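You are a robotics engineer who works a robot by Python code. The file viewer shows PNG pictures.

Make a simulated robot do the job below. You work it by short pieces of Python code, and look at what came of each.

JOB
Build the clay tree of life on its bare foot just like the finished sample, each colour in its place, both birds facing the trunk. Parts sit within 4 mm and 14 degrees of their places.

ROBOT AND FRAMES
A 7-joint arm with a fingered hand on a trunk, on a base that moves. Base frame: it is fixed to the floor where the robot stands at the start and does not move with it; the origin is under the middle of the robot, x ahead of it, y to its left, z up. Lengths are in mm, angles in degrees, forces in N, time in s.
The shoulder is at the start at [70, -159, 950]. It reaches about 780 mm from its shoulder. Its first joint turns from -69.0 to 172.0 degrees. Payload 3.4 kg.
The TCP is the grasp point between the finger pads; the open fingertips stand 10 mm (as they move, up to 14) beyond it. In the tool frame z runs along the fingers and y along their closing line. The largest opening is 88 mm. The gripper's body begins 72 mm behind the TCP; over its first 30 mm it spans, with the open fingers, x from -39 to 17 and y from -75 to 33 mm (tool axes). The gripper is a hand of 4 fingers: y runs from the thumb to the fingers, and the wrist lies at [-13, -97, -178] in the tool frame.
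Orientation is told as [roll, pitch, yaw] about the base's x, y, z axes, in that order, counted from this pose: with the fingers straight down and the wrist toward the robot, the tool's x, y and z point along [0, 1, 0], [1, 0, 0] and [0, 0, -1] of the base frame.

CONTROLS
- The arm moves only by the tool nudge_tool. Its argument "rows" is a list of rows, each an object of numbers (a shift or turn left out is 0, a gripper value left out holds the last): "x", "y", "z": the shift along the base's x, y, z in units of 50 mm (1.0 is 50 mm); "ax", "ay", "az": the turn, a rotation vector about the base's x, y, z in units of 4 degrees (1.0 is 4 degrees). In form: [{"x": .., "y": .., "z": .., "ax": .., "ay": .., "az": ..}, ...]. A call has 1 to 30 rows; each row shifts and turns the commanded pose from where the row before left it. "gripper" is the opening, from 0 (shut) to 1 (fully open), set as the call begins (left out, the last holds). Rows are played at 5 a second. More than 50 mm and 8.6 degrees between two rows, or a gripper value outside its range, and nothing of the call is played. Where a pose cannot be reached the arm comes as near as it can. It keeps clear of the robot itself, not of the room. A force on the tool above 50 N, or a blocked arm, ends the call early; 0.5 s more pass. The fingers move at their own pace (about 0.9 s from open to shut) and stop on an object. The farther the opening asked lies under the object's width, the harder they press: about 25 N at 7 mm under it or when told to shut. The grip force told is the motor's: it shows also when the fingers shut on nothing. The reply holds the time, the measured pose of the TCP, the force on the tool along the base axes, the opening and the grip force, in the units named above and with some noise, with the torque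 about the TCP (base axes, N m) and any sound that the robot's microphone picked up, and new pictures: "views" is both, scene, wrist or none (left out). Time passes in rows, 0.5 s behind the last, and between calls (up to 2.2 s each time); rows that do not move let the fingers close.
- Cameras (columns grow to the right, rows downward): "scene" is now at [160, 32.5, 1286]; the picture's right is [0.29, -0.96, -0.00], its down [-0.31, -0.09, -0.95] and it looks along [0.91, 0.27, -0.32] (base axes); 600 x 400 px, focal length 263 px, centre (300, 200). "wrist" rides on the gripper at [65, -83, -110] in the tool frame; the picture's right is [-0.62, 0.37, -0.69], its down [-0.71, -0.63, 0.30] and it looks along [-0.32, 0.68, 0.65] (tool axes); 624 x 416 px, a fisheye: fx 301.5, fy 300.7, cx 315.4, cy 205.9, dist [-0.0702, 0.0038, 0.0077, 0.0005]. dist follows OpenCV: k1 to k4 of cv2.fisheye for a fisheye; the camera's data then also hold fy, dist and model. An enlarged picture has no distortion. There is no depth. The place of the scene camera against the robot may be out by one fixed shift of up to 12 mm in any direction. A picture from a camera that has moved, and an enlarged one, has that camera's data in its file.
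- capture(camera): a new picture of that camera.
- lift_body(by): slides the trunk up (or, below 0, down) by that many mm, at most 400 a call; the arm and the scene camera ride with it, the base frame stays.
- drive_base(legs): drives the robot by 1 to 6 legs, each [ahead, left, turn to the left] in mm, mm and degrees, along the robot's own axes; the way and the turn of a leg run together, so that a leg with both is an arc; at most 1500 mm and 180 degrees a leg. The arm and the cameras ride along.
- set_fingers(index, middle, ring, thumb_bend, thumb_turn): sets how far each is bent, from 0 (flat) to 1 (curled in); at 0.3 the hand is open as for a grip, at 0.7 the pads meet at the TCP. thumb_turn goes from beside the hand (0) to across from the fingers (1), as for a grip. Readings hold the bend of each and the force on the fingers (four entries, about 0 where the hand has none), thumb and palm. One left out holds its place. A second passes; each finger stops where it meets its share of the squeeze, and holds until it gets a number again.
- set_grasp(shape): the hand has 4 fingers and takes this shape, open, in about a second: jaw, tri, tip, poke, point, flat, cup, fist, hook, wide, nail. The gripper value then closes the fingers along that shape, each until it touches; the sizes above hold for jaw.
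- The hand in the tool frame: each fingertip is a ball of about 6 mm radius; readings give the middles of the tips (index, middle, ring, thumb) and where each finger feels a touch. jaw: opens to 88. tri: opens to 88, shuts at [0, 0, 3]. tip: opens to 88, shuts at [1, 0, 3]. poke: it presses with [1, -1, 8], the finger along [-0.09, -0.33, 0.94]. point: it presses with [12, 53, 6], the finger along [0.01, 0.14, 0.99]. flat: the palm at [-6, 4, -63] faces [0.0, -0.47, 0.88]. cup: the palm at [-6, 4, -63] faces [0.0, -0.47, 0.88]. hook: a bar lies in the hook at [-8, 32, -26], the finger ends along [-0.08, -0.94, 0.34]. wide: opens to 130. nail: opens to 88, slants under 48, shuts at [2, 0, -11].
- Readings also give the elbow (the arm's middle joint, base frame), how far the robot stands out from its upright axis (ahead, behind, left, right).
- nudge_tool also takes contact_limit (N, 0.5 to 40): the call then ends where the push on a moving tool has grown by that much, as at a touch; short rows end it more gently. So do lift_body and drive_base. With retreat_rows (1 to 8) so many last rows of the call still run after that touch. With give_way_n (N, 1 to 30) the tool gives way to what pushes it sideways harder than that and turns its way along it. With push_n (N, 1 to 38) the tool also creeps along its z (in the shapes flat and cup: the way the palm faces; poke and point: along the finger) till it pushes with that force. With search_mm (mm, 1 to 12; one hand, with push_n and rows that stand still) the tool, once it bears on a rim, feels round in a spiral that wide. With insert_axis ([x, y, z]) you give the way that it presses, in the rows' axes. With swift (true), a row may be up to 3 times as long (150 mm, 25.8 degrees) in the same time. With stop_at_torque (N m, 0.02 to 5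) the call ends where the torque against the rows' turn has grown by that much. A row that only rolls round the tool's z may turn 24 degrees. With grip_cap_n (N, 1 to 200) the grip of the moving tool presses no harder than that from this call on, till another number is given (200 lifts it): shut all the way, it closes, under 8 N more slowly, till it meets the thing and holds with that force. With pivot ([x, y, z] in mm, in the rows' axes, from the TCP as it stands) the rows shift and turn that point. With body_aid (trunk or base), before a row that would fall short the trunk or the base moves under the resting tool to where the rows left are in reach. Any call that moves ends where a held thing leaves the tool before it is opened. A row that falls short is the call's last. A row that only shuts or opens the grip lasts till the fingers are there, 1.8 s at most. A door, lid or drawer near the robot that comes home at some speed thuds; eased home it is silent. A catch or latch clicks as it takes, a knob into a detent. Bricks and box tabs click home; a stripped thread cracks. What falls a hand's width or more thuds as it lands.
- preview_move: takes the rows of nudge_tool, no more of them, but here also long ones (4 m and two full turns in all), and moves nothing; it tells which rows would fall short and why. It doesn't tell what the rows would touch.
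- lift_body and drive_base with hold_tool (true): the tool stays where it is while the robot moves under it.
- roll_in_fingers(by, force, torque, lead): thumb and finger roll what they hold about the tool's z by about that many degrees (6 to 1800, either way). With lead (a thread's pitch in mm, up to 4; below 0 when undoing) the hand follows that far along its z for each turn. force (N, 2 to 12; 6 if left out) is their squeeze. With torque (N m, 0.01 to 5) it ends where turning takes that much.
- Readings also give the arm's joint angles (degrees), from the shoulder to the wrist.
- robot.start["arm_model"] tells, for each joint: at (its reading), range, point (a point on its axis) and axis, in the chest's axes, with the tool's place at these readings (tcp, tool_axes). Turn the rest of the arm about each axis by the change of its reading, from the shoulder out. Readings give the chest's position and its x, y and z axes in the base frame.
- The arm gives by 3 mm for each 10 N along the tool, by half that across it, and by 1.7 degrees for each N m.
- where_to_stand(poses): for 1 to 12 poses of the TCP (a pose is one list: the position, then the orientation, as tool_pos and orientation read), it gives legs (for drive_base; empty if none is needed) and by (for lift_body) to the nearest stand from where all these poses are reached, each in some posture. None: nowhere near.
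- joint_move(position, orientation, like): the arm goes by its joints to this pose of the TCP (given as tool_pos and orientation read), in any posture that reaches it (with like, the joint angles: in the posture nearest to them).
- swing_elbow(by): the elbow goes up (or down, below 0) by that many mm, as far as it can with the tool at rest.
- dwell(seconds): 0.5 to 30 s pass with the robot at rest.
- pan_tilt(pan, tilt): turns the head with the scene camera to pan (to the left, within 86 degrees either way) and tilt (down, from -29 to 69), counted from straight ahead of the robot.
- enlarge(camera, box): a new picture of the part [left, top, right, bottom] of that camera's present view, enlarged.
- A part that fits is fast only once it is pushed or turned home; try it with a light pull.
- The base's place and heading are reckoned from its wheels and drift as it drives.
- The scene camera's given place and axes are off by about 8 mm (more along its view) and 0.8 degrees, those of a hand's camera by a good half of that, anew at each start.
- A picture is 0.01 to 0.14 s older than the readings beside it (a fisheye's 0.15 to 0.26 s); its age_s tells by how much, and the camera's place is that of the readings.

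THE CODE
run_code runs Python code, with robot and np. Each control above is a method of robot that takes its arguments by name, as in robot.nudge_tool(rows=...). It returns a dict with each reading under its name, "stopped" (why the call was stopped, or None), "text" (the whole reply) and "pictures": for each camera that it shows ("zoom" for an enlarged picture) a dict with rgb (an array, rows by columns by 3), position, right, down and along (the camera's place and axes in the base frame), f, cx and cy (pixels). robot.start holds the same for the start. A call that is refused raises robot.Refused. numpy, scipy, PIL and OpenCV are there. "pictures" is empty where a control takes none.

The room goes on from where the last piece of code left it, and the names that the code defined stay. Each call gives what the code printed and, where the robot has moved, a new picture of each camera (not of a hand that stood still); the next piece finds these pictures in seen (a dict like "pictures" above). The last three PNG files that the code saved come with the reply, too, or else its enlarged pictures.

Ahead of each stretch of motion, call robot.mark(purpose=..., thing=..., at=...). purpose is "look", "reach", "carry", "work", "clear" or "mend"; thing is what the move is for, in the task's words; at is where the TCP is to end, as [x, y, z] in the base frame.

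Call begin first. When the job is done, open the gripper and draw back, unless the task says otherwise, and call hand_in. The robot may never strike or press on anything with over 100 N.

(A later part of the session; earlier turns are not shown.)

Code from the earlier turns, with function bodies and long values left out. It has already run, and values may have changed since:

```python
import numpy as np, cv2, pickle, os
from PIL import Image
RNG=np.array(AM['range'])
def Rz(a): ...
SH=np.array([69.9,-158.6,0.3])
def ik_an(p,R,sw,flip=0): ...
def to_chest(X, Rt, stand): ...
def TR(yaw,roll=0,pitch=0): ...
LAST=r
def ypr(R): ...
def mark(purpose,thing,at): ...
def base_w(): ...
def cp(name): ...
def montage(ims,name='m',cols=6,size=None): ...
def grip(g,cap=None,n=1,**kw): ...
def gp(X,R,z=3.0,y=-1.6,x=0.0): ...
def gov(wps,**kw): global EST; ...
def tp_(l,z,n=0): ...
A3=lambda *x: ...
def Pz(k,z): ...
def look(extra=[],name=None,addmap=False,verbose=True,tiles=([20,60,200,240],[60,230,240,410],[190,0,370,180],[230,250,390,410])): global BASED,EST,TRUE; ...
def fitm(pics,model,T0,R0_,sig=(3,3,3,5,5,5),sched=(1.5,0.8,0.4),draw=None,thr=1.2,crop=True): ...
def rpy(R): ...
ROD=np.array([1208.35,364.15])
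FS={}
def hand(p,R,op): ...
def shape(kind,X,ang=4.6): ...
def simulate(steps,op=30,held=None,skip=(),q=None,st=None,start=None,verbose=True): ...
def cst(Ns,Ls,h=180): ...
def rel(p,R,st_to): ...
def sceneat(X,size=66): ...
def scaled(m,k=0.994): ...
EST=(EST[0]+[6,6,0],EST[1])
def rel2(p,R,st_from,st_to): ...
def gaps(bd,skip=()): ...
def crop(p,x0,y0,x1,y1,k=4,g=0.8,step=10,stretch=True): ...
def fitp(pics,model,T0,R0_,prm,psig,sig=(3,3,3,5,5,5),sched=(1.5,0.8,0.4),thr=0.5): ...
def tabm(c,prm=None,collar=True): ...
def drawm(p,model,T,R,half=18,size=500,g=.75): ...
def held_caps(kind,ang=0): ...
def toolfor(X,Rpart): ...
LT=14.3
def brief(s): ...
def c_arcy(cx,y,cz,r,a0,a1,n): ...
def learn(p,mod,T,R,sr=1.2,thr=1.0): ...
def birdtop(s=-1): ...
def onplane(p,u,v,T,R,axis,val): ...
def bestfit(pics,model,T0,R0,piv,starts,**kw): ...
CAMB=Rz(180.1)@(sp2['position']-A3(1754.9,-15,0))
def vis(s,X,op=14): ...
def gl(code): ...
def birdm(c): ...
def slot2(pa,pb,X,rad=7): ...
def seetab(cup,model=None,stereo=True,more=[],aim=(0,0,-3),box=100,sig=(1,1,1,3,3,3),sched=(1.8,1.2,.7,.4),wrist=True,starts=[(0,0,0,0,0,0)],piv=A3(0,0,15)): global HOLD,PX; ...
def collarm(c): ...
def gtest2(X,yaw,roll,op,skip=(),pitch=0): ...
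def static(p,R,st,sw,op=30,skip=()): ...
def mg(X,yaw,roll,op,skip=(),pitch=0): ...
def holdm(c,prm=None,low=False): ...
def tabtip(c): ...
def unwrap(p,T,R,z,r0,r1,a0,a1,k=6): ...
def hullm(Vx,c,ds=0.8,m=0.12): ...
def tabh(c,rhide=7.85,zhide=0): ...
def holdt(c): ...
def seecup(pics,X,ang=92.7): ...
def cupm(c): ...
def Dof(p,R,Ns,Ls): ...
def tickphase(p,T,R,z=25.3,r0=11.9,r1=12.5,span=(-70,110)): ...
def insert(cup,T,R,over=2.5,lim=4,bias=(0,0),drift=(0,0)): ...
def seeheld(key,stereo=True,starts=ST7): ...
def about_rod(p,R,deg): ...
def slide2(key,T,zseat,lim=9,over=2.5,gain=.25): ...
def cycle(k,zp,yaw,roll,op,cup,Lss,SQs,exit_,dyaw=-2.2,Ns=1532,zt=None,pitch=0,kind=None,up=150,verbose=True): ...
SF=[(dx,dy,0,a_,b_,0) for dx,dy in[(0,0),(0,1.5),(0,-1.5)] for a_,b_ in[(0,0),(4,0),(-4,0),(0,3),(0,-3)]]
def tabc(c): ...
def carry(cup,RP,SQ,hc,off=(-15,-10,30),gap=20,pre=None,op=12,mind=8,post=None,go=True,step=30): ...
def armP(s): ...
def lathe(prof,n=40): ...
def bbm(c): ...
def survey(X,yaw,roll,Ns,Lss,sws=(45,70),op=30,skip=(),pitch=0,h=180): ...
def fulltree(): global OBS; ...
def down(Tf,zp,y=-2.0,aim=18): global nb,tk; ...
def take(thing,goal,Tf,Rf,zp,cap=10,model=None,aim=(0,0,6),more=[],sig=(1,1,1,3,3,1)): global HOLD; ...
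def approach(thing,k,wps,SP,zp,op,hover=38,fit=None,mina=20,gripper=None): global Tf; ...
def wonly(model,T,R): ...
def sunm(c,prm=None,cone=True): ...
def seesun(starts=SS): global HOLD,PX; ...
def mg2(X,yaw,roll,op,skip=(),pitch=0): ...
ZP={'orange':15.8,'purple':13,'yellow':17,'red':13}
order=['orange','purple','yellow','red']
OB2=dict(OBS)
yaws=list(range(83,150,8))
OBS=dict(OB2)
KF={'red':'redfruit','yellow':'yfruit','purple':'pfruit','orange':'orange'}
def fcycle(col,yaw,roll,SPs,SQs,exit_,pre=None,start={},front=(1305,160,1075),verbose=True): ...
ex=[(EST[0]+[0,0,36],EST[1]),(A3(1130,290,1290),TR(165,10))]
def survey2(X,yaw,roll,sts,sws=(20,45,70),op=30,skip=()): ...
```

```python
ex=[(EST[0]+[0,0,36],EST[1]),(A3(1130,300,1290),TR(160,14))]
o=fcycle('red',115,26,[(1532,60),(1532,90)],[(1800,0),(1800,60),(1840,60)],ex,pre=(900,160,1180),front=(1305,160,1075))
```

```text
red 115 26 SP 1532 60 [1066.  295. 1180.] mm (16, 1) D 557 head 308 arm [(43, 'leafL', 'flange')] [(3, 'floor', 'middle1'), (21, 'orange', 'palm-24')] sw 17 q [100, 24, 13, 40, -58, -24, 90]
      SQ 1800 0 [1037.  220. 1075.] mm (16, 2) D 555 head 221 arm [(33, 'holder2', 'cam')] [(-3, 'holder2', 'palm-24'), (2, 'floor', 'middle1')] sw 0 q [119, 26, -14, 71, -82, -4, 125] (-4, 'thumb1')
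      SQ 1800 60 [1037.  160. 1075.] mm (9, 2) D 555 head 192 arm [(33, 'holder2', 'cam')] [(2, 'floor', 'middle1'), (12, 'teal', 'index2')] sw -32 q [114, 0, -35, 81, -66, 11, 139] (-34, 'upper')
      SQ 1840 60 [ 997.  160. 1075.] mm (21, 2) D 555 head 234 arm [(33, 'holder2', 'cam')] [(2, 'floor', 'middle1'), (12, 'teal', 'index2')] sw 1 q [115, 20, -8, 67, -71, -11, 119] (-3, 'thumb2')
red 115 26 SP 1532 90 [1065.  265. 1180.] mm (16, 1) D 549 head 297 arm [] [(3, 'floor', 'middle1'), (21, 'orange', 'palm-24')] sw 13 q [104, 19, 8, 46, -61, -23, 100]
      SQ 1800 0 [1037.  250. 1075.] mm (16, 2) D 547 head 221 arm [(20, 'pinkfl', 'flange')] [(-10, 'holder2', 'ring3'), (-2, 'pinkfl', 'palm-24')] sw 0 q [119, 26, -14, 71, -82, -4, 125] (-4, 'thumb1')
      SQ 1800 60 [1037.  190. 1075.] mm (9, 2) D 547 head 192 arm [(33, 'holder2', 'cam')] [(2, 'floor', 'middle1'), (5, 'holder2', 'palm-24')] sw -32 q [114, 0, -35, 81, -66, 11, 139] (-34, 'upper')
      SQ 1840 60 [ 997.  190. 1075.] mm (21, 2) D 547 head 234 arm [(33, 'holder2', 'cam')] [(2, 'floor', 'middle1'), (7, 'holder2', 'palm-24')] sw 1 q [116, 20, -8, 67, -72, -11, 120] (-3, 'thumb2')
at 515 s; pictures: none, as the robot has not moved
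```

```python
col='red';yaw,roll=115,26;k=KF[col];Rk=TR(yaw+2.2,roll);tk=gp(Pz(k,949.7+ZP[col]),Rk,y=-2.5);Rp=TR(yaw,roll);tpl=gp(FS[col]+[0,0,ZP[col]],Rp,y=-2.5)
SP=cst(1532,85);w=rel((900,160,1180),Rk,SP)
for sw0 in(None,50,60):
    s=simulate(ex+[w]+([('swivel',sw0)] if sw0 else [])+[('base',SP),(tk+[0,0,70],Rk),(tk,Rk)],op=32,skip=(k,'sunT'),verbose=False);print(sw0,s['sw'],brief(s))
    for Nq,Lq in[(1800,150),(1840,150)]:
      for sw1 in ([55,70] if sw0 is None else [None]):
        SQ=cst(Nq,Lq);w2=rel2((1315,190,1075),Rp,SP,SQ)
        s2=simulate([(tk+[0,0,70],Rk),(np.r_[w2[0][:2]*.5+tk[:2]*.5,1090],Rk),w2]+([('swivel',sw1)] if sw1 else [])+[('base',SQ),(tpl+[25,-10,70],Rp),(tpl+[0,0,34],Rp),(tpl,Rp)],op=30,q=s['q'],st=s['st'],start=s['start'],skip=(k,),verbose=False)
        print('      SQ',Nq,Lq,sw1,w2[0].round(),s2['sw'],brief(s2),vis(s2,FS[col]+[0,0,2],18)[0])
```

```text
None [68, 50, 18, 18, 18, 14] mm (16, 1) D 550 head 298 arm [] [(3, 'floor', 'middle1'), (21, 'orange', 'palm-24')] sw 14 q [103, 20, 9, 45, -60, -23, 98]
      SQ 1800 150 55 [1047.  125. 1075.] [18, 3, -21, 55, 55, 56, 52, 50] mm (4, 2) D 548 head 165 arm [(33, 'holder2', 'cam')] [(2, 'floor', 'middle1'), (12, 'holder2', 'middle3')] sw 50 q [116, 44, 34, 90, -125, -48, 140] (-12, 'flange')
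      SQ 1800 150 70 [1047.  125. 1075.] [18, 3, -21, 70, 70, 70, 66, 64] mm (4, 2) D 548 head 165 arm [(33, 'holder2', 'cam')] [(2, 'floor', 'middle1'), (12, 'holder2', 'middle3')] sw 64 q [105, 52, 51, 90, -130, -56, 133] (-12, 'flange')
      SQ 1840 150 55 [1007.  125. 1075.] [18, 6, -11, 55, 55, 55, 52, 50] mm (13, 2) D 548 head 202 arm [(33, 'holder2', 'cam')] [(2, 'floor', 'middle1'), (8, 'holder2', 'middle3')] sw 50 q [109, 39, 39, 77, -118, -45, 133] (-9, 'flange')
      SQ 1840 150 70 [1007.  125. 1075.] [18, 6, -11, 70, 70, 69, 66, 64] mm (13, 2) D 548 head 202 arm [(33, 'holder2', 'cam')] [(2, 'floor', 'middle1'), (8, 'holder2', 'middle3')] sw 64 q [100, 46, 56, 77, -126, -53, 127] (-9, 'flange')
50 [68, 50, 18, 50, 50, 48, 44] mm (16, 1) D 550 head 298 arm [(21, 'pinkfl', 'fore')] [(3, 'floor', 'middle1'), (21, 'orange', 'palm-24')] sw 44 q [98, 31, 39, 45, -93, -34, 104]
      SQ 1800 150 None [1047.  125. 1075.] [48, 50, 49, 49, 50, 46, 45] mm (25, 7) D 548 head 344 arm [(26, 'pinkfl', 'fore')] [(2, 'floor', 'middle1'), (12, 'holder2', 'middle3')] sw 45 q [118, 41, 28, 90, -123, -45, 143] (-12, 'flange')
      SQ 1840 150 None [1007.  125. 1075.] [48, 49, 47, 47, 47, 44, 42] mm (30, 7) D 548 head 344 arm [(26, 'pinkfl', 'fore')] [(2, 'floor', 'middle1'), (8, 'holder2', 'middle3')] sw 42 q [113, 35, 31, 77, -114, -41, 136] (-9, 'flange')
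60 [68, 50, 18, 60, 60, 57, 53] mm (16, 1) D 550 head 298 arm [(11, 'pinkfl', 'fore')] [(3, 'floor', 'middle1'), (21, 'orange', 'palm-24')] sw 53 q [95, 34, 50, 45, -101, -38, 103]
      SQ 1800 150 None [1047.  125. 1075.] [57, 62, 61, 61, 62, 58, 56] mm (29, 7) D 548 head 346 arm [(17, 'pinkfl', 'fore')] [(2, 'floor', 'middle1'), (12, 'holder2', 'middle3')] sw 56 q [112, 48, 40, 90, -127, -51, 137] (-12, 'flange')
      SQ 1840 150 None [1007.  125. 1075.] [57, 60, 59, 59, 59, 56, 54] mm (33, 7) D 548 head 346 arm [(17, 'pinkfl', 'fore')] [(2, 'floor', 'middle1'), (8, 'holder2', 'middle3')] sw 54 q [107, 41, 43, 77, -120, -47, 131] (-9, 'flange')
at 515 s; pictures: none, as the robot has not moved
```

```python
import inspect,time
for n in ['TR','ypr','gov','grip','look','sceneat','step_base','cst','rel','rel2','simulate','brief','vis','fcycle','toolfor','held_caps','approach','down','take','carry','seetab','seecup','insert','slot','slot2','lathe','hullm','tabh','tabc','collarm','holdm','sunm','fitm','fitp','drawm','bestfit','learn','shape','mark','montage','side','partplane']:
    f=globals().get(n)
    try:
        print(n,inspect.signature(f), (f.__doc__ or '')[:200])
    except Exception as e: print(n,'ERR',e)
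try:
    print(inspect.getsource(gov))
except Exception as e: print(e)
print(EST[0],ypr(EST[1]))
print(list(OBS.keys()))
```

```text
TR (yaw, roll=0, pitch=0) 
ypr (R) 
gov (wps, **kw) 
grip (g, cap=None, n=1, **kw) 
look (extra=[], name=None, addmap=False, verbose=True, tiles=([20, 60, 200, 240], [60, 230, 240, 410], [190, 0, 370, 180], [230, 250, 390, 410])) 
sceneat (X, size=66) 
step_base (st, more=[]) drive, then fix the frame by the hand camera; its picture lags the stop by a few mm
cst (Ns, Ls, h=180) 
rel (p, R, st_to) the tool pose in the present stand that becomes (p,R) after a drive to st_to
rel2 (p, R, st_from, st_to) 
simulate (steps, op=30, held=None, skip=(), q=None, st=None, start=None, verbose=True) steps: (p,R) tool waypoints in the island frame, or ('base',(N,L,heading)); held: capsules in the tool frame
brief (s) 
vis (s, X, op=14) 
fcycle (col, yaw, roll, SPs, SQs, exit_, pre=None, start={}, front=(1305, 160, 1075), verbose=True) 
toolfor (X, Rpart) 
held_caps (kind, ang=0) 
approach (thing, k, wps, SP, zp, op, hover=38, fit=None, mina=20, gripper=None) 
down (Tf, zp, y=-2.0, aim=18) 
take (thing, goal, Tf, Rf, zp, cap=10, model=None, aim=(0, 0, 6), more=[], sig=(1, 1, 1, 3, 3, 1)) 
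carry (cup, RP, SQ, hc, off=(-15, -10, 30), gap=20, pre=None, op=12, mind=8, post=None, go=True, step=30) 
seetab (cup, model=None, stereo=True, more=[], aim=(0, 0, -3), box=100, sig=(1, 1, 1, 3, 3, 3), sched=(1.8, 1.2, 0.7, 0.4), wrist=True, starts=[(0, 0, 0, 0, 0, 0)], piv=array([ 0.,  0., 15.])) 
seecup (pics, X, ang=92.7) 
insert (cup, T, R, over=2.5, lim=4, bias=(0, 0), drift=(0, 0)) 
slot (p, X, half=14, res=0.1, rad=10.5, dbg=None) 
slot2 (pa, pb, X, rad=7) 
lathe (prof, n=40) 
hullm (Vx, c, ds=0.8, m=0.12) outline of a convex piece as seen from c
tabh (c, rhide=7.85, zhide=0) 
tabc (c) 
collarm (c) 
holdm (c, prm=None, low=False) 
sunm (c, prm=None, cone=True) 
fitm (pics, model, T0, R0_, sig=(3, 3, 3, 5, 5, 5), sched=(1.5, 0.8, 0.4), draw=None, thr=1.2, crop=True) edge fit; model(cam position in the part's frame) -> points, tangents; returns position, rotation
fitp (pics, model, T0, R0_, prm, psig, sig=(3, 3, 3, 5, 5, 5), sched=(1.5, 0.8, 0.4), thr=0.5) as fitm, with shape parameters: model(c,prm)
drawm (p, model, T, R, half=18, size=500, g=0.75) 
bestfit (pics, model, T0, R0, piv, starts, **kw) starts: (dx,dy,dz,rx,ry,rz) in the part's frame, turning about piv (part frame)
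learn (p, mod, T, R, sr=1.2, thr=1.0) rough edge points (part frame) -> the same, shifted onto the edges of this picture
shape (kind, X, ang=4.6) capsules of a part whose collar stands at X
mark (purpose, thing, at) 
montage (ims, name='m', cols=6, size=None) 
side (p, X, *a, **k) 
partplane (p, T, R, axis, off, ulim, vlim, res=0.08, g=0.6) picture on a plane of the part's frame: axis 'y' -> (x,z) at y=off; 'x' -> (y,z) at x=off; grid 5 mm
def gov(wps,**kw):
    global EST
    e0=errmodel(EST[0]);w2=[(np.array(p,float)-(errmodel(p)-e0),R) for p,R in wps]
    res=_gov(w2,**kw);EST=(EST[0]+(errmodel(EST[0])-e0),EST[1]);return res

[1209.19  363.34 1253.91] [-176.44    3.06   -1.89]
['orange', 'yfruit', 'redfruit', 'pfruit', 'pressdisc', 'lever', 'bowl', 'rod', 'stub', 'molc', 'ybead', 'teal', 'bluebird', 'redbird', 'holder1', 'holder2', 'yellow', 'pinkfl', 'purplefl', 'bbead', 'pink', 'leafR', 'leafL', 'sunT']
at 515 s; pictures: none, as the robot has not moved
```

```python
r=robot.capture(camera='scene');Image.fromarray(r['pictures']['scene']['rgb']).resize((1200,800),Image.BICUBIC).save('sc_now.png')
r=robot.capture(camera='wrist');Image.fromarray(r['pictures']['wrist']['rgb']).resize((1248,832),Image.BICUBIC).save('wr_now.png')
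print(LAST['joint angles'],base_w(),CAMB,SH,FS,ZP,KF)
print({k:Pz(v,949.7) for k,v in KF.items()})
print(SF)
```

```text
[156.1, 53.0, 31.4, 77.7, -57.8, -59.6, 5.0] [1764.69   28.8  -180.64] [ 152.73  -26.77 1507.35] [  69.9 -158.6    0.3] {'red': array([1251.35,  286.51,  954.09]), 'yellow': array([1249.23,  336.06,  954.06]), 'purple': array([1246.83,  395.44,  954.33]), 'orange': array([1244.68,  445.13,  954.1 ])} {'orange': 15.8, 'purple': 13, 'yellow': 17, 'red': 13} {'red': 'redfruit', 'yellow': 'yfruit', 'purple': 'pfruit', 'orange': 'orange'}
{'red': array([885.79, 270.38, 949.7 ]), 'yellow': array([957.41, 114.61, 949.7 ]), 'purple': array([903.01,  56.39, 949.7 ]), 'orange': array([940.2, 328.6, 949.7])}
[(0, 0, 0, 0, 0, 0), (0, 0, 0, 4, 0, 0), (0, 0, 0, -4, 0, 0), (0, 0, 0, 0, 3, 0), (0, 0, 0, 0, -3, 0), (0, 1.5, 0, 0, 0, 0), (0, 1.5, 0, 4, 0, 0), (0, 1.5, 0, -4, 0, 0), (0, 1.5, 0, 0, 3, 0), (0, 1.5, 0, 0, -3, 0), (0, -1.5, 0, 0, 0, 0), (0, -1.5, 0, 4, 0, 0), (0, -1.5, 0, -4, 0, 0), (0, -1.5, 0, 0, 3, 0), (0, -1.5, 0, 0, -3, 0)]
at 515 s; pictures: sc_now.png, wr_now.png
```

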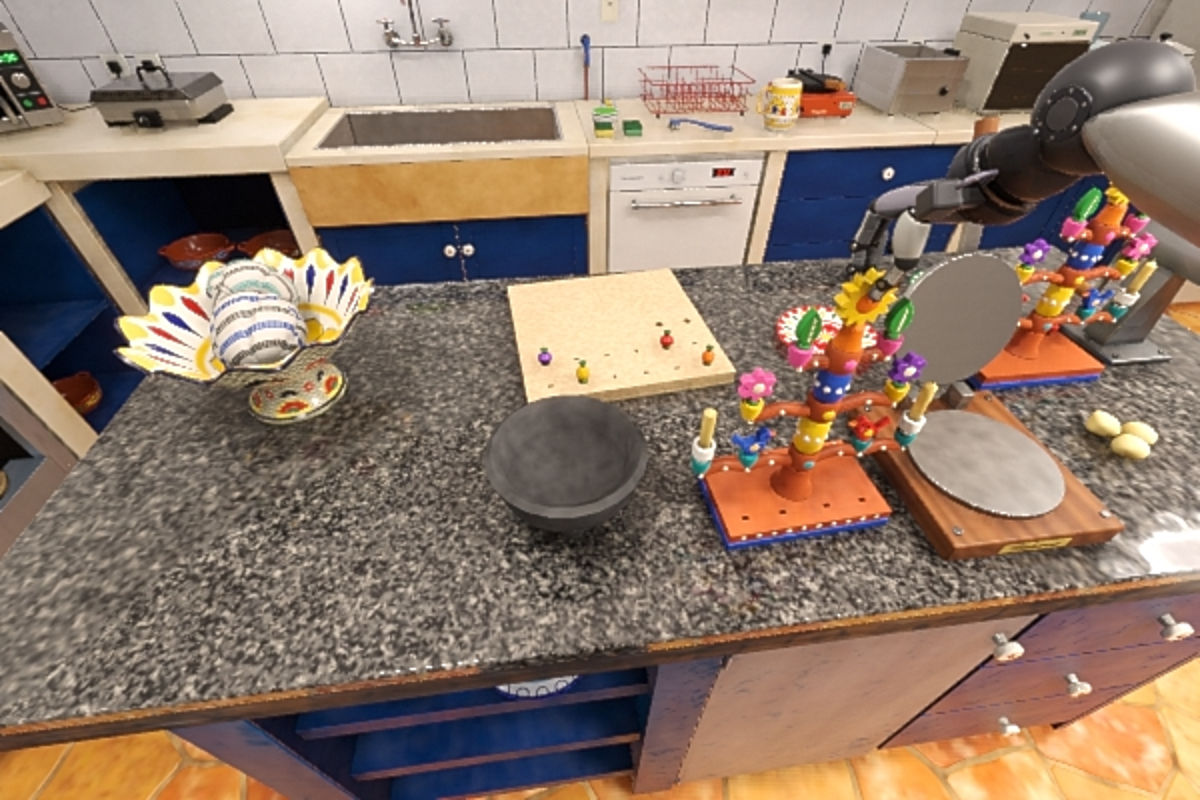

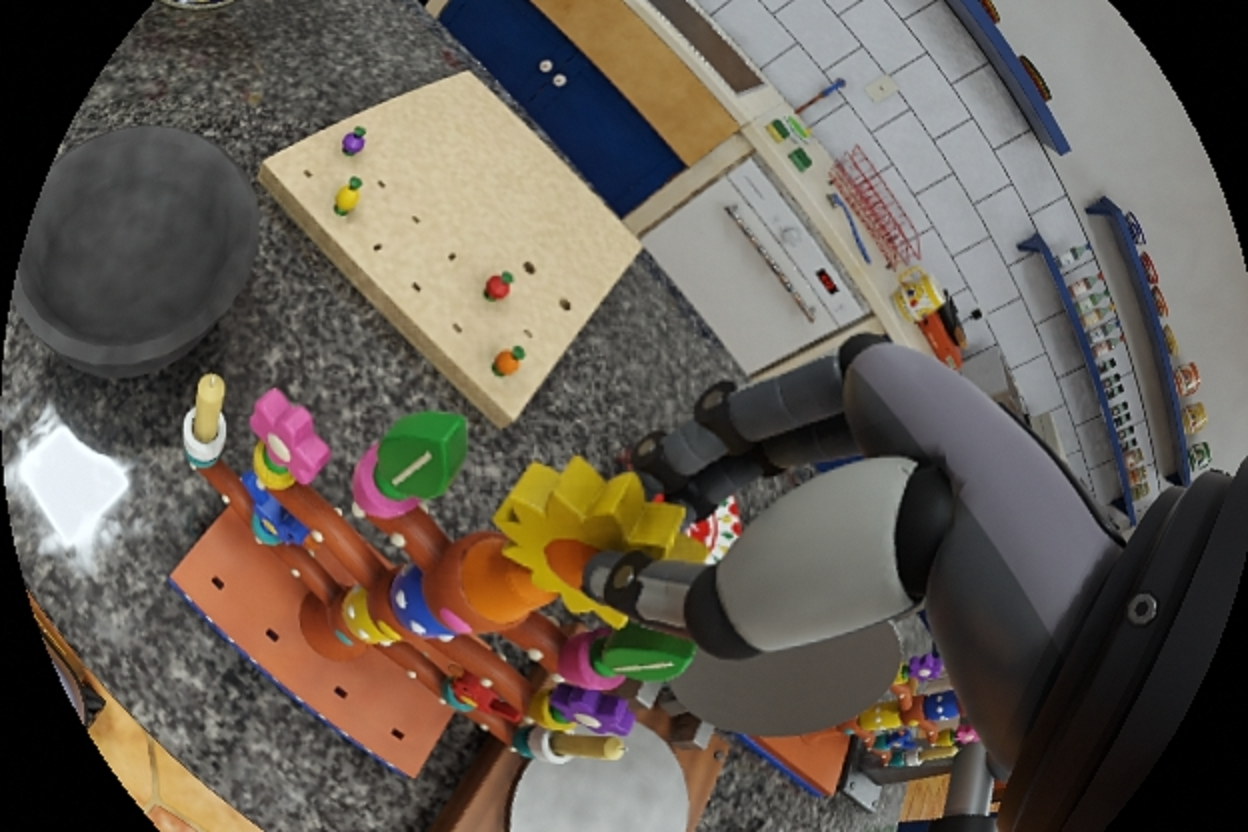

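```python
def sv(col,yaw,roll,Nqs,Lqs,sw=45):
    Rp=TR(yaw,roll);t=gp(FS[col]+[0,0,ZP[col]+LT+4],Rp,y=-2.5);t0=gp(FS[col]+[0,0,ZP[col]],Rp,y=-2.5)
    print(col,yaw,roll,'hand gaps',mg2(FS[col]+[0,0,ZP[col]],yaw,roll,30))
    for Nq in Nqs:
        o=[]
        for Lq in Lqs:
            st=cst(Nq,Lq)
            try: s=static(t0,Rp,st,sw);s1=static(t,Rp,st,sw)
            except Exception: s=None
            if s is None or s1 is None: o.append('%d:--'%Lq);continue
            v=vis(dict(st=list(st)+[LAST['chest position'][2]+4],q=s1['q'],start=(t,Rp)),FS[col]+[0,0,5],20)[0]
            o.append('%d:m%d D%d v%d%s'%(Lq,s['mm'],s['D'],v[0],v[1][:3]))
        print(Nq,' | '.join(o))
for col,yaw,roll in [('red',115,26),('yellow',99,33),('purple',123,26),('orange',128,28)]:
    sv(col,yaw,roll,[1720,1780,1840],[-50,0,50,100,150,200,300,400,500])
print(LAST['chest position'])
```

```text
red 115 26 hand gaps (22, 34)
1720 -50:m33 D461 v3thu | 0:m31 D431 v3thu | 50:m29 D406 v3thu | 100:m22 D385 v3thu | 150:m16 D370 v-6fla | 200:m11 D361 v-20fla | 300:m4 D364 v-36fla | 400:m0 D393 v-29for | 500:m2 D443 v-24for
1780 -50:m53 D507 v5thu | 0:m48 D481 v5thu | 50:m40 D458 v5thu | 100:m31 D440 v5thu | 150:m25 D426 v-4fla | 200:m20 D419 v-15fla | 300:m14 D421 v-23fla | 400:m11 D447 v-20for | 500:m13 D492 v-25for
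1840 -50:m69 D557 v6thu | 0:m65 D532 v6thu | 50:m55 D512 v6thu | 100:m45 D496 v7thu | 150:m37 D484 v1fla | 200:m32 D477 v-6fla | 300:m25 D479 v-13fla | 400:m24 D502 v-18for | 500:m12 D542 v-36for
yellow 99 33 hand gaps (7, 21)
1720 -50:m33 D477 v9thu | 0:m22 D446 v9thu | 50:m14 D419 v4fla | 100:m8 D396 v-8fla | 150:m3 D379 v-21fla | 200:m-2 D367 v-35fla | 300:m-6 D365 v-39fla | 400:m-1 D388 v-31for | 500:m-2 D435 v-26for
1780 -50:m48 D522 v11thu | 0:m33 D494 v10fla | 50:m23 D470 v2fla | 100:m16 D450 v-9fla | 150:m11 D435 v-20fla | 200:m6 D425 v-28fla | 300:m-1 D422 v-28fla | 400:m-4 D443 v-25for | 500:m-3 D484 v-29for
1840 -50:m66 D570 v12thu | 0:m52 D545 v9fla | 50:m38 D523 v3fla | 100:m28 D505 v-6fla | 150:m22 D491 v-12fla | 200:m17 D483 v-16fla | 300:m10 D481 v-19fla | 400:m8 D499 v-25for | 500:m11 D536 v-39for
purple 123 26 hand gaps (18, 37)
1720 -50:m62 D548 v4thu | 0:m44 D512 v4thu | 50:m35 D477 v3thu | 100:m31 D446 v2thu | 150:m30 D418 v2thu | 200:m27 D394 v1thu | 300:m17 D364 v-1fla | 400:m9 D359 v-31fla | 500:m5 D382 v-35fla
1780 -50:-- | 0:m69 D554 v5thu | 50:m57 D522 v4thu | 100:m50 D494 v4thu | 150:m45 D469 v3thu | 200:m39 D448 v3thu | 300:m27 D421 v-1fla | 400:m19 D417 v-23fla | 500:m15 D437 v-24fla
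1840 -50:-- | 0:-- | 50:m66 D570 v5thu | 100:m68 D544 v5thu | 150:m62 D521 v5thu | 200:m55 D503 v5thu | 300:m40 D479 v3fla | 400:m31 D476 v-11fla | 500:m28 D493 v-15for
orange 128 28 hand gaps (15, 37)
1720 -50:-- | 0:m68 D557 v7thu | 50:m46 D519 v6thu | 100:m35 D484 v5thu | 150:m31 D451 v4thu | 200:m28 D422 v3thu | 300:m21 D377 v2thu | 400:m13 D355 v-2fla | 500:m7 D361 v-33fla
1780 -50:-- | 0:-- | 50:m73 D560 v7thu | 100:m58 D528 v6thu | 150:m51 D498 v5thu | 200:m47 D472 v5thu | 300:m33 D432 v4thu | 400:m22 D413 v-2fla | 500:m17 D418 v-28fla
1840 -50:-- | 0:-- | 50:-- | 100:-- | 150:m69 D548 v7thu | 200:m63 D524 v6thu | 300:m48 D488 v6thu | 400:m35 D472 v2fla | 500:m29 D476 v-16fla
[1725.4, 574.6, 1211.5]
at 515 s; pictures: none, as the robot has not moved
```

```python
ex=[(EST[0]+[0,0,36],EST[1]),(A3(1130,300,1290),TR(160,14))]
col='red';yaw,roll=115,26;k=KF[col];Rk=TR(yaw+2.2,roll);tk=gp(Pz(k,949.7+ZP[col]),Rk,y=-2.5);Rp=TR(yaw,roll);tpl=gp(FS[col]+[0,0,ZP[col]],Rp,y=-2.5)
for Ls in (50,85):
  SP=cst(1532,Ls)
  for swg in (None,45):
    w=rel((900,160+(Ls-85),1180),Rk,SP)
    s=simulate(ex+[w]+([('swivel',swg)] if swg else [])+[('base',SP),(tk+[0,0,70],Rk),(tk,Rk)],op=32,skip=(k,'sunT'),verbose=False);print(Ls,swg,w[0].round(),brief(s),s['sw'])
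    for Nq in (1740,1790):
      for Lq in (Ls,Ls-50):
        SQ=cst(Nq,Lq);w2=rel2((1305,165,1075),Rp,SP,SQ)
        s2=simulate([(tk+[0,0,70],Rk),(np.r_[w2[0][:2]*.5+tk[:2]*.5,1075],Rk),w2,('base',SQ),(tpl+[25,-10,70],Rp),(tpl+[0,0,34],Rp),(tpl,Rp)],op=30,q=s['q'],st=s['st'],start=s['start'],skip=(k,),verbose=False)
        print('      SQ',Nq,Lq,w2[0].round(),brief(s2),s2['sw'],vis(s2,FS[col]+[0,0,-8],18)[0])
print(OBS['molc'])
```

```text
50 None [1065.  270. 1180.] mm (16, 1) D 560 head 298 arm [] [(3, 'floor', 'middle1'), (21, 'orange', 'palm-24')] sw 19 q [99, 25, 15, 37, -56, -25, 87] [68, 50, 18, 18, 23, 19]
      SQ 1740 50 [1097.  165. 1075.] mm (-3, 2) D 558 head 171 arm [(33, 'holder2', 'cam')] [(2, 'floor', 'middle1'), (12, 'holder2', 'middle3')] sw -42 q [114, -6, -43, 97, -46, 25, 124] [23, -1, -37, -37, -36, -38, -42] (-36, 'upper')
      SQ 1740 0 [1097.  215. 1075.] mm (5, 2) D 558 head 192 arm [(32, 'pinkfl', 'flange')] [(-10, 'holder2', 'ring3'), (2, 'floor', 'middle1')] sw -35 q [115, 5, -41, 89, -53, 23, 122] [23, 3, -33, -33, -30, -31, -35] (-31, 'upper')
      SQ 1790 50 [1047.  165. 1075.] mm (7, 2) D 558 head 191 arm [(33, 'holder2', 'cam')] [(2, 'floor', 'middle1'), (12, 'teal', 'index2')] sw -33 q [114, 1, -36, 83, -61, 13, 134] [23, 5, -26, -26, -24, -23, -33] (-32, 'upper')
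      SQ 1790 0 [1047.  215. 1075.] mm (14, 2) D 558 head 217 arm [(33, 'holder2', 'cam')] [(-4, 'holder2', 'middle3'), (2, 'floor', 'middle1')] sw -17 q [117, 17, -27, 75, -75, 6, 131] [23, 9, -24, -24, -14, -19, -17] (2, 'thumb1')
50 45 [1065.  270. 1180.] mm (16, 1) D 560 head 298 arm [(33, 'pinkfl', 'fore')] [(3, 'floor', 'middle1'), (21, 'orange', 'palm-24')] sw 42 q [95, 31, 38, 37, -82, -31, 92] [68, 50, 18, 45, 45, 46, 42]
      SQ 1740 50 [1097.  165. 1075.] mm (15, 1) D 558 head 346 arm [(33, 'holder2', 'cam')] [(2, 'floor', 'middle1'), (12, 'holder2', 'middle3')] sw 48 q [132, 58, 14, 97, -131, -38, 137] [46, 48, 53, 53, 55, 50, 48] (1, 'thumb1')
      SQ 1740 0 [1097.  215. 1075.] mm (9, 1) D 558 head 346 arm [(32, 'pinkfl', 'flange')] [(-10, 'holder2', 'ring3'), (2, 'floor', 'middle1')] sw 50 q [131, 62, 14, 89, -126, -33, 126] [46, 49, 60, 60, 59, 52, 50] (0, 'thumb1')
      SQ 1790 50 [1047.  165. 1075.] mm (25, 1) D 558 head 345 arm [(33, 'holder2', 'cam')] [(2, 'floor', 'middle1'), (12, 'teal', 'index2')] sw 42 q [122, 48, 19, 83, -119, -33, 132] [46, 46, 48, 48, 49, 44, 42] (2, 'thumb1')
      SQ 1790 0 [1047.  215. 1075.] mm (22, 1) D 558 head 346 arm [(33, 'holder2', 'cam')] [(-4, 'holder2', 'middle3'), (2, 'floor', 'middle1')] sw 42 q [120, 52, 19, 75, -112, -27, 120] [46, 47, 53, 53, 51, 45, 42] (2, 'thumb1')
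85 None [1065.  270. 1180.] mm (16, 1) D 550 head 298 arm [] [(3, 'floor', 'middle1'), (21, 'orange', 'palm-24')] sw 14 q [103, 20, 9, 45, -60, -23, 98] [68, 50, 18, 18, 18, 14]
      SQ 1740 85 [1097.  165. 1075.] mm (-8, 2) D 548 head 160 arm [(33, 'holder2', 'cam')] [(2, 'floor', 'middle1'), (12, 'holder2', 'middle3')] sw -47 q [113, -14, -44, 101, -44, 25, 128] [18, -5, -38, -38, -41, -42, -47] (-23, 'fore')
      SQ 1740 35 [1097.  215. 1075.] mm (-2, 2) D 548 head 178 arm [(32, 'pinkfl', 'flange')] [(-10, 'holder2', 'ring3'), (2, 'floor', 'middle1')] sw -41 q [114, -3, -44, 95, -48, 25, 124] [18, -2, -37, -37, -36, -37, -41] (-42, 'upper')
      SQ 1790 85 [1047.  165. 1075.] mm (5, 2) D 548 head 177 arm [(33, 'holder2', 'cam')] [(2, 'floor', 'middle1'), (12, 'teal', 'index2')] sw -38 q [114, -7, -38, 87, -58, 15, 138] [18, 1, -25, -25, -30, -30, -38] (-41, 'upper')
      SQ 1790 35 [1047.  215. 1075.] mm (8, 2) D 548 head 198 arm [(33, 'holder2', 'cam')] [(-4, 'holder2', 'middle3'), (2, 'floor', 'middle1')] sw -30 q [115, 4, -35, 81, -64, 12, 134] [18, 4, -26, -26, -22, -21, -30] (-22, 'upper')
85 45 [1065.  270. 1180.] mm (16, 1) D 550 head 298 arm [(25, 'pinkfl', 'fore')] [(3, 'floor', 'middle1'), (21, 'orange', 'palm-24')] sw 39 q [99, 29, 34, 45, -89, -32, 104] [68, 50, 18, 45, 45, 43, 39]
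      SQ 1740 85 [1097.  165. 1075.] mm (18, 1) D 548 head 343 arm [(31, 'pinkfl', 'fore')] [(2, 'floor', 'middle1'), (12, 'holder2', 'middle3')] sw 46 q [131, 53, 14, 101, -132, -41, 144] [43, 45, 48, 48, 51, 47, 46] (1, 'thumb1')
      SQ 1740 35 [1097.  215. 1075.] mm (13, 1) D 548 head 346 arm [(31, 'pinkfl', 'fore')] [(-10, 'holder2', 'ring3'), (2, 'floor', 'middle1')] sw 48 q [132, 59, 13, 95, -129, -36, 135] [43, 47, 53, 53, 55, 50, 48] (1, 'thumb1')
      SQ 1790 85 [1047.  165. 1075.] mm (26, 1) D 548 head 342 arm [(31, 'pinkfl', 'fore')] [(2, 'floor', 'middle1'), (12, 'teal', 'index2')] sw 40 q [123, 45, 19, 87, -122, -36, 139] [43, 44, 44, 44, 46, 42, 40] (2, 'thumb1')
      SQ 1790 35 [1047.  215. 1075.] mm (23, 1) D 548 head 346 arm [(31, 'pinkfl', 'fore')] [(-4, 'holder2', 'middle3'), (2, 'floor', 'middle1')] sw 41 q [122, 49, 18, 81, -118, -31, 130] [43, 45, 49, 49, 48, 43, 41] (2, 'thumb1')
[(array([1285.,   78., 1005.]), array([1272.27,  125.5 , 1005.  ]), 12), (array([1272.27,  125.5 , 1005.  ]), array([1237.5 ,  160.27, 1005.  ]), 12), (array([1237.5 ,  160.27, 1005.  ]), array([1190.,  173., 1005.]), 12), (array([1190.,  173., 1005.]), array([1142.5 ,  160.27, 1005.  ]), 12), (array([1142.5 ,  160.27, 1005.  ]), array([1107.73,  125.5 , 1005.  ]), 12), (array([1107.73,  125.5 , 1005.  ]), array([1095.,   78., 1005.]), 12), (array([1095.,   78., 1005.]), array([1107.73,   30.5 , 1005.  ]), 12), (array([1107.73,   30.5 , 1005.  ]), array([1142.5 ,   -4.27, 1005.  ]), 12), (array([1142.5 ,   -4.27, 1005.  ]), array([1190.,  -17., 1005.]), 12), (array([1190.,  -17., 1005.]), array([1237.5 ,   -4.27, 1005.  ]), 12), (array([1237.5 ,   -4.27, 1005.  ]), array([1272.27,   30.5 , 1005.  ]), 12), (array([1272.27,   30.5 , 1005.  ]), array([1285.,   78., 1005.]),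 12)]
at 515 s; pictures: none, as the robot has not moved
```

```python
res=[]
t0=time.time()
for Ls in (70,):
  SP=cst(1532,Ls)
  for yw,rl in ((117,26),(140,20),(160,10),(180,3),(180,26),(150,35),(150,0)):
    for pp in ((900,150,1180),(950,180,1230),(900,220,1250),(980,120,1150)):
        w=rel(pp,TR(yw,rl),SP);mid=(A3(1140,320,1292),TR(180+(yw-180)*.3,3+(rl-3)*.3))
        try: s=simulate([ex[0],mid,w,('base',SP),(tk+[0,0,80],Rk),(tk,Rk)],op=32,skip=(k,'sunT'),verbose=False)
        except Exception as e: print('x');continue
        print(yw,rl,pp,s['mm'],round(s['D']),s['sw'],sorted([(x[0],k_) for k_,x in s['gaps'].items() if k_!='floor'])[:2])
print(time.time()-t0)
```

```text
117 26 (900, 150, 1180) (16, 1) 554 [68, 51, 19, 19, 22, 16] [(21, 'orange')]
117 26 (950, 180, 1230) (16, 1) 554 [68, 51, 23, 23, 23, 18] [(21, 'orange')]
117 26 (900, 220, 1250) (16, 1) 554 [68, 51, 29, 29, 22, 17] [(21, 'orange')]
117 26 (980, 120, 1150) (16, 1) 554 [68, 51, 10, 10, 23, 18] [(13, 'leafL'), (18, 'pink')]
140 20 (900, 150, 1180) (16, 1) 554 [68, 53, 33, 33, 19, 14] [(21, 'orange')]
140 20 (950, 180, 1230) (16, 1) 554 [68, 53, 38, 38, 21, 16] [(21, 'orange')]
140 20 (900, 220, 1250) (16, 1) 566 [68, 53, 42, 42, 20, 15] [(21, 'orange')]
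140 20 (980, 120, 1150) (16, 1) 554 [68, 53, 24, 24, 21, 16] [(19, 'leafL'), (21, 'orange')]
160 10 (900, 150, 1180) (16, 1) 554 [68, 55, 41, 41, 18, 13] [(21, 'orange')]
160 10 (950, 180, 1230) (16, 1) 554 [68, 55, 46, 46, 19, 14] [(21, 'orange')]
160 10 (900, 220, 1250) (16, 1) 573 [68, 55, -131, -131, 20, 15] [(21, 'orange')]
160 10 (980, 120, 1150) (16, 1) 554 [68, 55, 36, 36, 20, 15] [(21, 'ARM-leafL'), (21, 'orange')]
180 3 (900, 150, 1180) (16, 1) 563 [68, 56, 49, 49, 16, 11] [(21, 'orange')]
180 3 (950, 180, 1230) (16, 1) 554 [68, 56, 52, 52, 17, 12] [(21, 'orange')]
180 3 (900, 220, 1250) (16, 1) 575 [68, 56, 59, 59, 18, 13] [(21, 'orange')]
180 3 (980, 120, 1150) (16, 1) 554 [68, 56, 45, 45, 17, 12] [(19, 'ARM-leafL'), (21, 'orange')]
180 26 (900, 150, 1180) (16, 1) 574 [68, 59, 59, 59, 11, 6] [(21, 'orange'), (45, 'ARM-leafL')]
180 26 (950, 180, 1230) (16, 1) 554 [68, 59, 63, 63, 12, 7] [(21, 'orange')]
180 26 (900, 220, 1250) (-5236, 7) 574 [68, 59, -108, -108, 108, 106] [(-14, 'ARM-holder2'), (-6, 'ARM-pinkfl')]
180 26 (980, 120, 1150) (16, 1) 554 [68, 59, 60, 60, 9, 4] [(-21, 'ARM-leafL'), (-2, 'leafL')]
150 35 (900, 150, 1180) (16, 1) 554 [68, 57, 46, 46, 13, 8] [(21, 'ARM-leafL'), (21, 'orange')]
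150 35 (950, 180, 1230) (16, 1) 554 [68, 57, 52, 52, 16, 11] [(21, 'orange')]
150 35 (900, 220, 1250) (16, 1) 558 [68, 57, 55, 55, 15, 10] [(21, 'orange')]
150 35 (980, 120, 1150) (16, 1) 554 [68, 57, 34, 34, 15, 10] [(-10, 'ARM-leafL'), (-7, 'leafL')]
150 0 (900, 150, 1180) (16, 1) 562 [68, 52, 32, 32, 21, 16] [(21, 'orange')]
150 0 (950, 180, 1230) (16, 1) 554 [68, 52, 35, 35, 22, 17] [(21, 'orange')]
150 0 (900, 220, 1250) (13, 2) 575 [68, 52, 37, 37, -142, -144] [(21, 'orange'), (43, 'ARM-molc')]
150 0 (980, 120, 1150) (16, 1) 554 [68, 52, 26, 26, 22, 17] [(21, 'orange')]
8.553295612335205
at 515 s; pictures: none, as the robot has not moved
```

```python
sv_=dict(OBS)
for c in ('red','yellow','orange'): OBS['F'+c]=shape('fruit',FS[c])
for yaw in (115,123,130,138):
    for roll in (22,26,32):
        R_=TR(yaw,roll);g=gaps(hand(gp(FS['purple']+[0,0,13],R_,y=-2.5),R_,32));print(yaw,roll,sorted([(x[0],k_,x[1]) for k_,x in g.items()])[:4])
for c in ('red','yellow','orange'): OBS.pop('F'+c)
Rk=TR(130.2,28);k='orange';tk=gp(Pz(k,949.7+15.8),Rk,y=-2.5)
for Ns,Ls in ((1532,0),(1532,40),(1532,70),(1560,70),(1560,100)):
    SP=cst(Ns,Ls)
    w=rel((930,200,1230),Rk,SP);s=simulate([ex[0],(A3(1140,320,1292),TR(165,10)),w,('base',SP),(tk+[0,0,80],Rk),(tk,Rk)],op=32,skip=(k,'sunT'),verbose=False);print(Ns,Ls,w[0].round(),brief(s),s['sw'])
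```

```text
115 22 [(-5, 'Forange', 'middle3'), (3, 'floor', 'middle1'), (17, 'ARM-yellow', 'cam'), (18, 'stub', 'thumb1')]
115 26 [(-5, 'Forange', 'middle3'), (3, 'floor', 'middle1'), (18, 'stub', 'thumb1'), (21, 'Fyellow', 'thumb1')]
115 32 [(-6, 'Forange', 'middle3'), (2, 'floor', 'middle1'), (18, 'stub', 'thumb1'), (22, 'Fyellow', 'thumb1')]
123 22 [(-4, 'Forange', 'middle3'), (3, 'floor', 'middle1'), (15, 'teal', 'index3'), (21, 'stub', 'thumb1')]
123 26 [(-6, 'Forange', 'middle3'), (3, 'floor', 'middle1'), (17, 'teal', 'index3'), (21, 'stub', 'thumb1')]
123 32 [(-8, 'Forange', 'middle3'), (2, 'floor', 'middle1'), (20, 'teal', 'index3'), (21, 'stub', 'thumb1')]
130 22 [(-1, 'Forange', 'middle3'), (3, 'floor', 'middle1'), (11, 'teal', 'index3'), (19, 'stub', 'index1')]
130 26 [(-3, 'Forange', 'middle3'), (3, 'floor', 'middle1'), (14, 'teal', 'index3'), (19, 'stub', 'index1')]
130 32 [(-6, 'Forange', 'middle3'), (2, 'floor', 'middle1'), (16, 'teal', 'index3'), (20, 'stub', 'index1')]
138 22 [(2, 'Forange', 'ring3'), (3, 'floor', 'middle1'), (8, 'teal', 'index3'), (16, 'stub', 'index1')]
138 26 [(1, 'Forange', 'ring3'), (3, 'floor', 'middle1'), (10, 'teal', 'index3'), (17, 'stub', 'index1')]
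138 32 [(-2, 'Forange', 'middle3'), (2, 'floor', 'middle1'), (12, 'teal', 'index3'), (17, 'stub', 'index1')]
1532 0 [1097.  395. 1230.] mm (16, 1) D 566 head 333 arm [(-25, 'pinkfl', 'fore')] [(6, 'floor', 'middle1')] sw 45 q [92, 46, 43, 32, -39, -25, 30] [68, 53, 42, 42, 47, 45]
1532 40 [1096.  355. 1230.] mm (16, 1) D 544 head 333 arm [(-18, 'pinkfl', 'fore')] [(6, 'floor', 'middle1')] sw 39 q [104, 46, 29, 49, -52, -17, 51] [68, 53, 38, 38, 42, 39]
1532 70 [1096.  325. 1230.] mm (16, 1) D 537 head 323 arm [(-20, 'leafL', 'fore')] [(6, 'floor', 'middle1')] sw 31 q [110, 42, 18, 57, -59, -12, 67] [68, 53, 35, 35, 37, 31]
1560 70 [1068.  325. 1230.] mm (16, 1) D 554 head 330 arm [(-24, 'pinkfl', 'fore')] [(6, 'floor', 'middle1')] sw 36 q [100, 39, 30, 42, -50, -19, 53] [68, 53, 35, 35, 39, 36]
1560 100 [1068.  295. 1230.] mm (16, 1) D 541 head 319 arm [(-24, 'leafL', 'fore')] [(6, 'floor', 'middle1')] sw 29 q [105, 36, 20, 51, -56, -15, 68] [68, 53, 32, 32, 34, 29]
at 515 s; pictures: none, as the robot has not moved
```

```python
OBS['Fpurple']=shape('fruit',FS['purple'])
for yaw,roll in ((105,28),(112,24),(112,30),(120,22),(120,28),(128,22),(128,28)):
    R_=TR(yaw,roll);g=gaps(hand(gp(FS['orange']+[0,0,15.8],R_,y=-2.5),R_,31));print(yaw,roll,sorted([(x[0],k_,x[1]) for k_,x in g.items() if k_!='floor'])[:3])
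    Rk=TR(yaw+2.2,roll);tk=gp(Pz('orange',949.7+15.8),Rk,y=-2.5)
    for Ls in (20,60,100):
        o=[]
        for sw in (0,15,30,45):
            s=static(tk,Rk,cst(1532,Ls),sw,skip=('orange',))
            o.append('sw%d:'%sw+('--' if s is None else 'm%d D%d %d%s'%(s['mm'],s['D'],s['arm'][0],s['arm'][1][:5])))
        print('     ',Ls,' | '.join(o))
OBS.pop('Fpurple')
```

```text
105 28 [(4, 'ARM-yellow', 'cam'), (9, 'ARM-bbead', 'cam'), (10, 'Fpurple', 'thumb1')]
      20 sw0:m49 D542 34pinkf | sw15:m56 D542 23pinkf | sw30:m62 D542 12pinkf | sw45:m64 D542 -1pinkf
      60 sw0:m45 D525 34pinkf | sw15:m49 D525 24pinkf | sw30:m49 D525 11pinkf | sw45:m51 D525 -3pinkf
      100 sw0:m39 D510 35pinkf | sw15:m36 D510 25pinkf | sw30:m38 D510 7leafL | sw45:m43 D510 -8leafL
112 24 [(5, 'ARM-yellow', 'cam'), (11, 'ARM-bbead', 'cam'), (12, 'Fpurple', 'thumb1')]
      20 sw0:m50 D548 30pinkf | sw15:m56 D548 21pinkf | sw30:m62 D548 10pinkf | sw45:m68 D548 -1pinkf
      60 sw0:m46 D531 33pinkf | sw15:m53 D531 23pinkf | sw30:m60 D531 11pinkf | sw45:m65 D531 -3pinkf
      100 sw0:m42 D516 35pinkf | sw15:m50 D516 20leafL | sw30:m54 D516 2leafL | sw45:m57 D516 -13leafL
112 30 [(12, 'Fpurple', 'thumb1'), (19, 'ARM-yellow', 'cam'), (23, 'ARM-bbead', 'cam')]
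      20 sw0:m52 D540 19pinkf | sw15:m58 D540 9pinkf | sw30:m64 D540 -2pinkf | sw45:m68 D540 -14pinkf
      60 sw0:m47 D522 22pinkf | sw15:m52 D522 12pinkf | sw30:m53 D522 0pinkf | sw45:m57 D522 -14pinkf
      100 sw0:m28 D506 25pinkf | sw15:m33 D506 11leafL | sw30:m39 D506 -7leafL | sw45:m45 D506 -19leafL
120 22 [(13, 'ARM-yellow', 'cam'), (14, 'Fpurple', 'thumb1'), (16, 'teal', 'index3')]
      20 sw0:m52 D553 22pinkf | sw15:m58 D553 14pinkf | sw30:m63 D553 5pinkf | sw45:m68 D553 -5pinkf
      60 sw0:m48 D535 27pinkf | sw15:m55 D535 19pinkf | sw30:m61 D535 7pinkf | sw45:m65 D535 -5pinkf
      100 sw0:m43 D519 29leafL | sw15:m51 D519 11leafL | sw30:m58 D519 -7leafL | sw45:m62 D519 -20leafL
120 28 [(14, 'Fpurple', 'thumb1'), (19, 'teal', 'index3'), (25, 'ARM-yellow', 'cam')]
      20 sw0:m53 D547 11pinkf | sw15:m59 D547 3pinkf | sw30:m65 D547 -7pinkf | sw45:m70 D547 -17pinkf
      60 sw0:m49 D528 17pinkf | sw15:m56 D528 7pinkf | sw30:m60 D528 -4pinkf | sw45:m64 D528 -15pinkf
      100 sw0:m45 D511 18leafL | sw15:m53 D511 0leafL | sw30:m56 D511 -17leafL | sw45:m57 D511 -28leafL
128 22 [(11, 'teal', 'index3'), (16, 'Fpurple', 'thumb1'), (23, 'holder1', 'index3')]
      20 sw0:m54 D558 11pinkf | sw15:m59 D558 4pinkf | sw30:m64 D558 -4pinkf | sw45:m68 D558 -12pinkf
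      60 sw0:m49 D539 19pinkf | sw15:m56 D539 11pinkf | sw30:m62 D539 0leafL | sw45:m66 D539 -11pink
      100 sw0:m45 D522 17leafL | sw15:m53 D522 -1leafL | sw30:m58 D522 -18leafL | sw45:m62 D522 -29leafL
128 28 [(14, 'teal', 'index3'), (16, 'Fpurple', 'thumb1'), (36, 'ARM-yellow', 'cam')]
      20 sw0:m55 D555 0pinkf | sw15:m61 D555 -7pinkf | sw30:m66 D555 -15pinkf | sw45:m71 D555 -25pinkf
      60 sw0:m51 D534 8pinkf | sw15:m58 D534 0pink | sw30:m61 D534 -13pink | sw45:m66 D534 -24pink
      100 sw0:m47 D516 5leafL | sw15:m55 D516 -13leafL | sw30:m57 D516 -29leafL | sw45:m62 D516 -38pink
at 515 s; pictures: none, as the robot has not moved
```

```python
mark('clear','sun',EST[0]+[0,0,38])
grip(32/88,200)
p0=EST[0].copy();gov([(p0+[0,0,38],None)],step=12,blend=0,hold=1)
Xs=tp_(0,1184.6);n=look([(Xs+[0,0,45],150)]);p=cp(n+'_0');sp=sceneat(Xs+[0,0,45],70)
T_,R_,i_=fitm([p,sp],sunm,Xs,Rz(92.4),sig=(2,2,2,2,2,6),sched=(2,1.2,.7,.4),thr=.5);print((T_-Xs).round(2),rpy(R_),i_)
montage([drawm(q,sunm,T_,R_) for q in (p,sp)],'sunrel',size=600)
```

```text
t516.6 W [1209.   361.7 1250.3] [-176.4    3.    -1.9] F [-0.2 -0.1  0.5] op 31.1 gf 0.0 q [156, 53, 31, 77, -57, -59, 5] sw 69 cz 1211.5  
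   tips [[6.8, 21.3, 2.8], [-7.0, 22.2, 2.8], [-21.3, -6.1, -47.8], [-0.2, -23.1, 3.3]] ff [0.0, 0.1, 0.1, 0.1, 0.0, 0.1] tq [0.0, -0.02, -0.02]
t518.0 W [1209.7  360.5 1287.7] [-176.4    3.2   -2.1] F [-0.7  0.5 -0.6] op 31.6 gf 0.0 q [155, 49, 33, 71, -54, -64, 2] sw 68 cz 1211.5  
v253 n 5231 tool [1209.1   362.65 1288.14] [-176.42    3.2    -1.88] true-read [-0.6  2.1  0.4]
[-0.01  0.15 -0.14] [-0.18  0.2  92.85] {'n': 221, 'inl': 0.79, 'd': array([-0.01,  0.15, -0.14, -0.19, -0.19,  0.45])}
at 518 s; pictures: scene, wrist, sunrel_179.png
```

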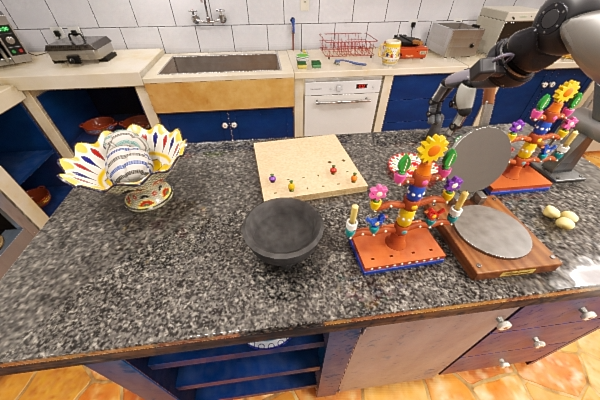

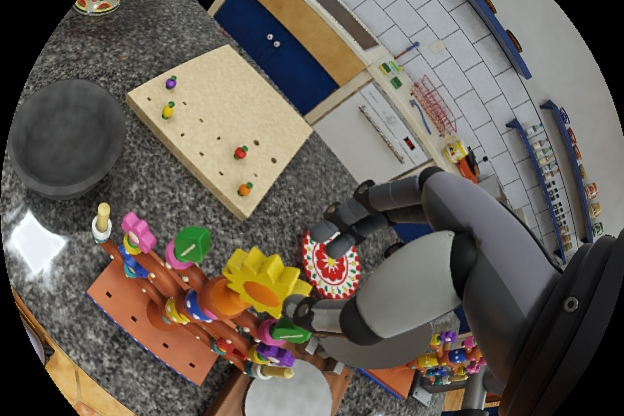

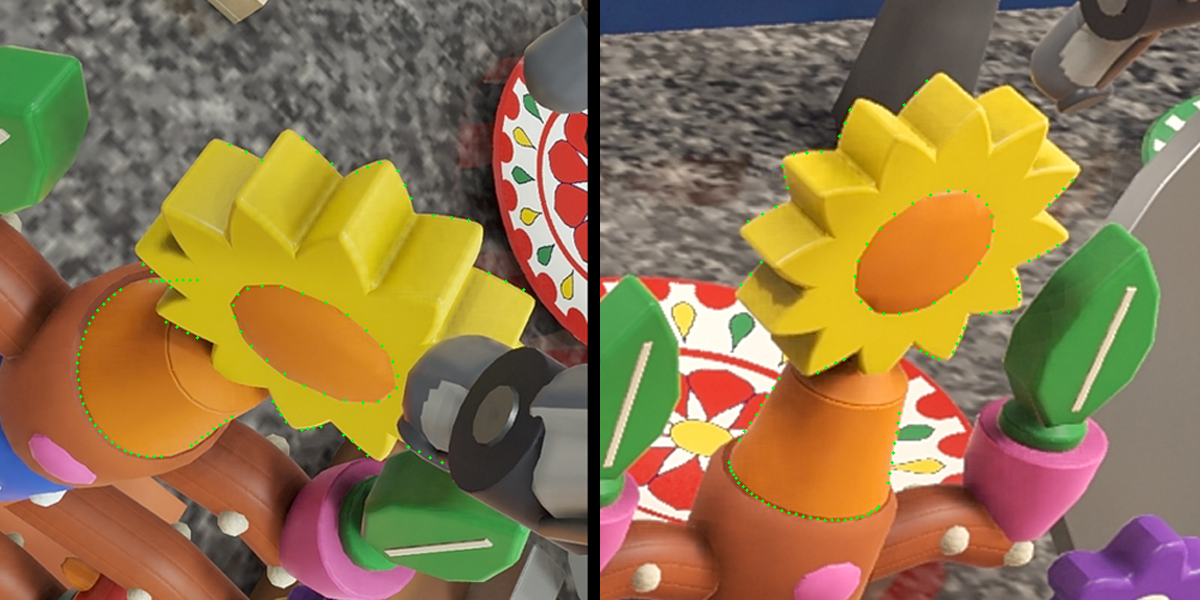

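```python
col='red';yaw,roll=115,26;k=KF[col];Rk=TR(yaw+2.2,roll);tk=gp(Pz(k,949.7+ZP[col]),Rk,y=-2.5);Rp=TR(yaw,roll);tpl=gp(FS[col]+[0,0,ZP[col]],Rp,y=-2.5)
SP=cst(1532,65);w=rel((900,165,1190),Rk,SP)
wps=[(A3(1200,358,1304),TR(181,4)),(A3(1130,315,1296),TR(160,12)),w]
s=simulate(wps,op=32,verbose=False);print(brief(s),s['sw'],s['gaps'])
s=simulate(wps+[('swivel',48),('base',SP),(tk+[0,0,80],Rk),(tk,Rk)],op=32,skip=(k,'sunT'),verbose=False);print(w[0].round(),brief(s),s['sw'],s['gaps'])
s0=simulate(wps,op=32,verbose=False);s1=simulate(wps+[('swivel',48)],op=32,verbose=False);print(armP(s0)[3],armP(s1)[3])
```

```text
mm (17, 1) D 542 head 306 arm [] [(22, 'sunT', 'thumb1')] sw 20 q [133, 14, 13, 58, -55, -45, 93] [65, 50, 20] {'sunT': (22, 'thumb1')}
[1066.  295. 1190.] mm (17, 1) D 556 head 306 arm [(28, 'pinkfl', 'fore')] [(3, 'floor', 'middle1'), (21, 'orange', 'palm-24')] sw 41 q [97, 31, 37, 41, -86, -32, 97] [65, 50, 20, 48, 48, 46, 41] {'ARM-pinkfl': (28, 'fore'), 'floor': (3, 'middle1'), 'orange': (21, 'palm-24'), 'ARM-holder2': (40, 'fore')}
[1480.01  253.37 1382.83] [1477.9   299.85 1352.77]
at 518 s; pictures: none, as the robot has not moved
```

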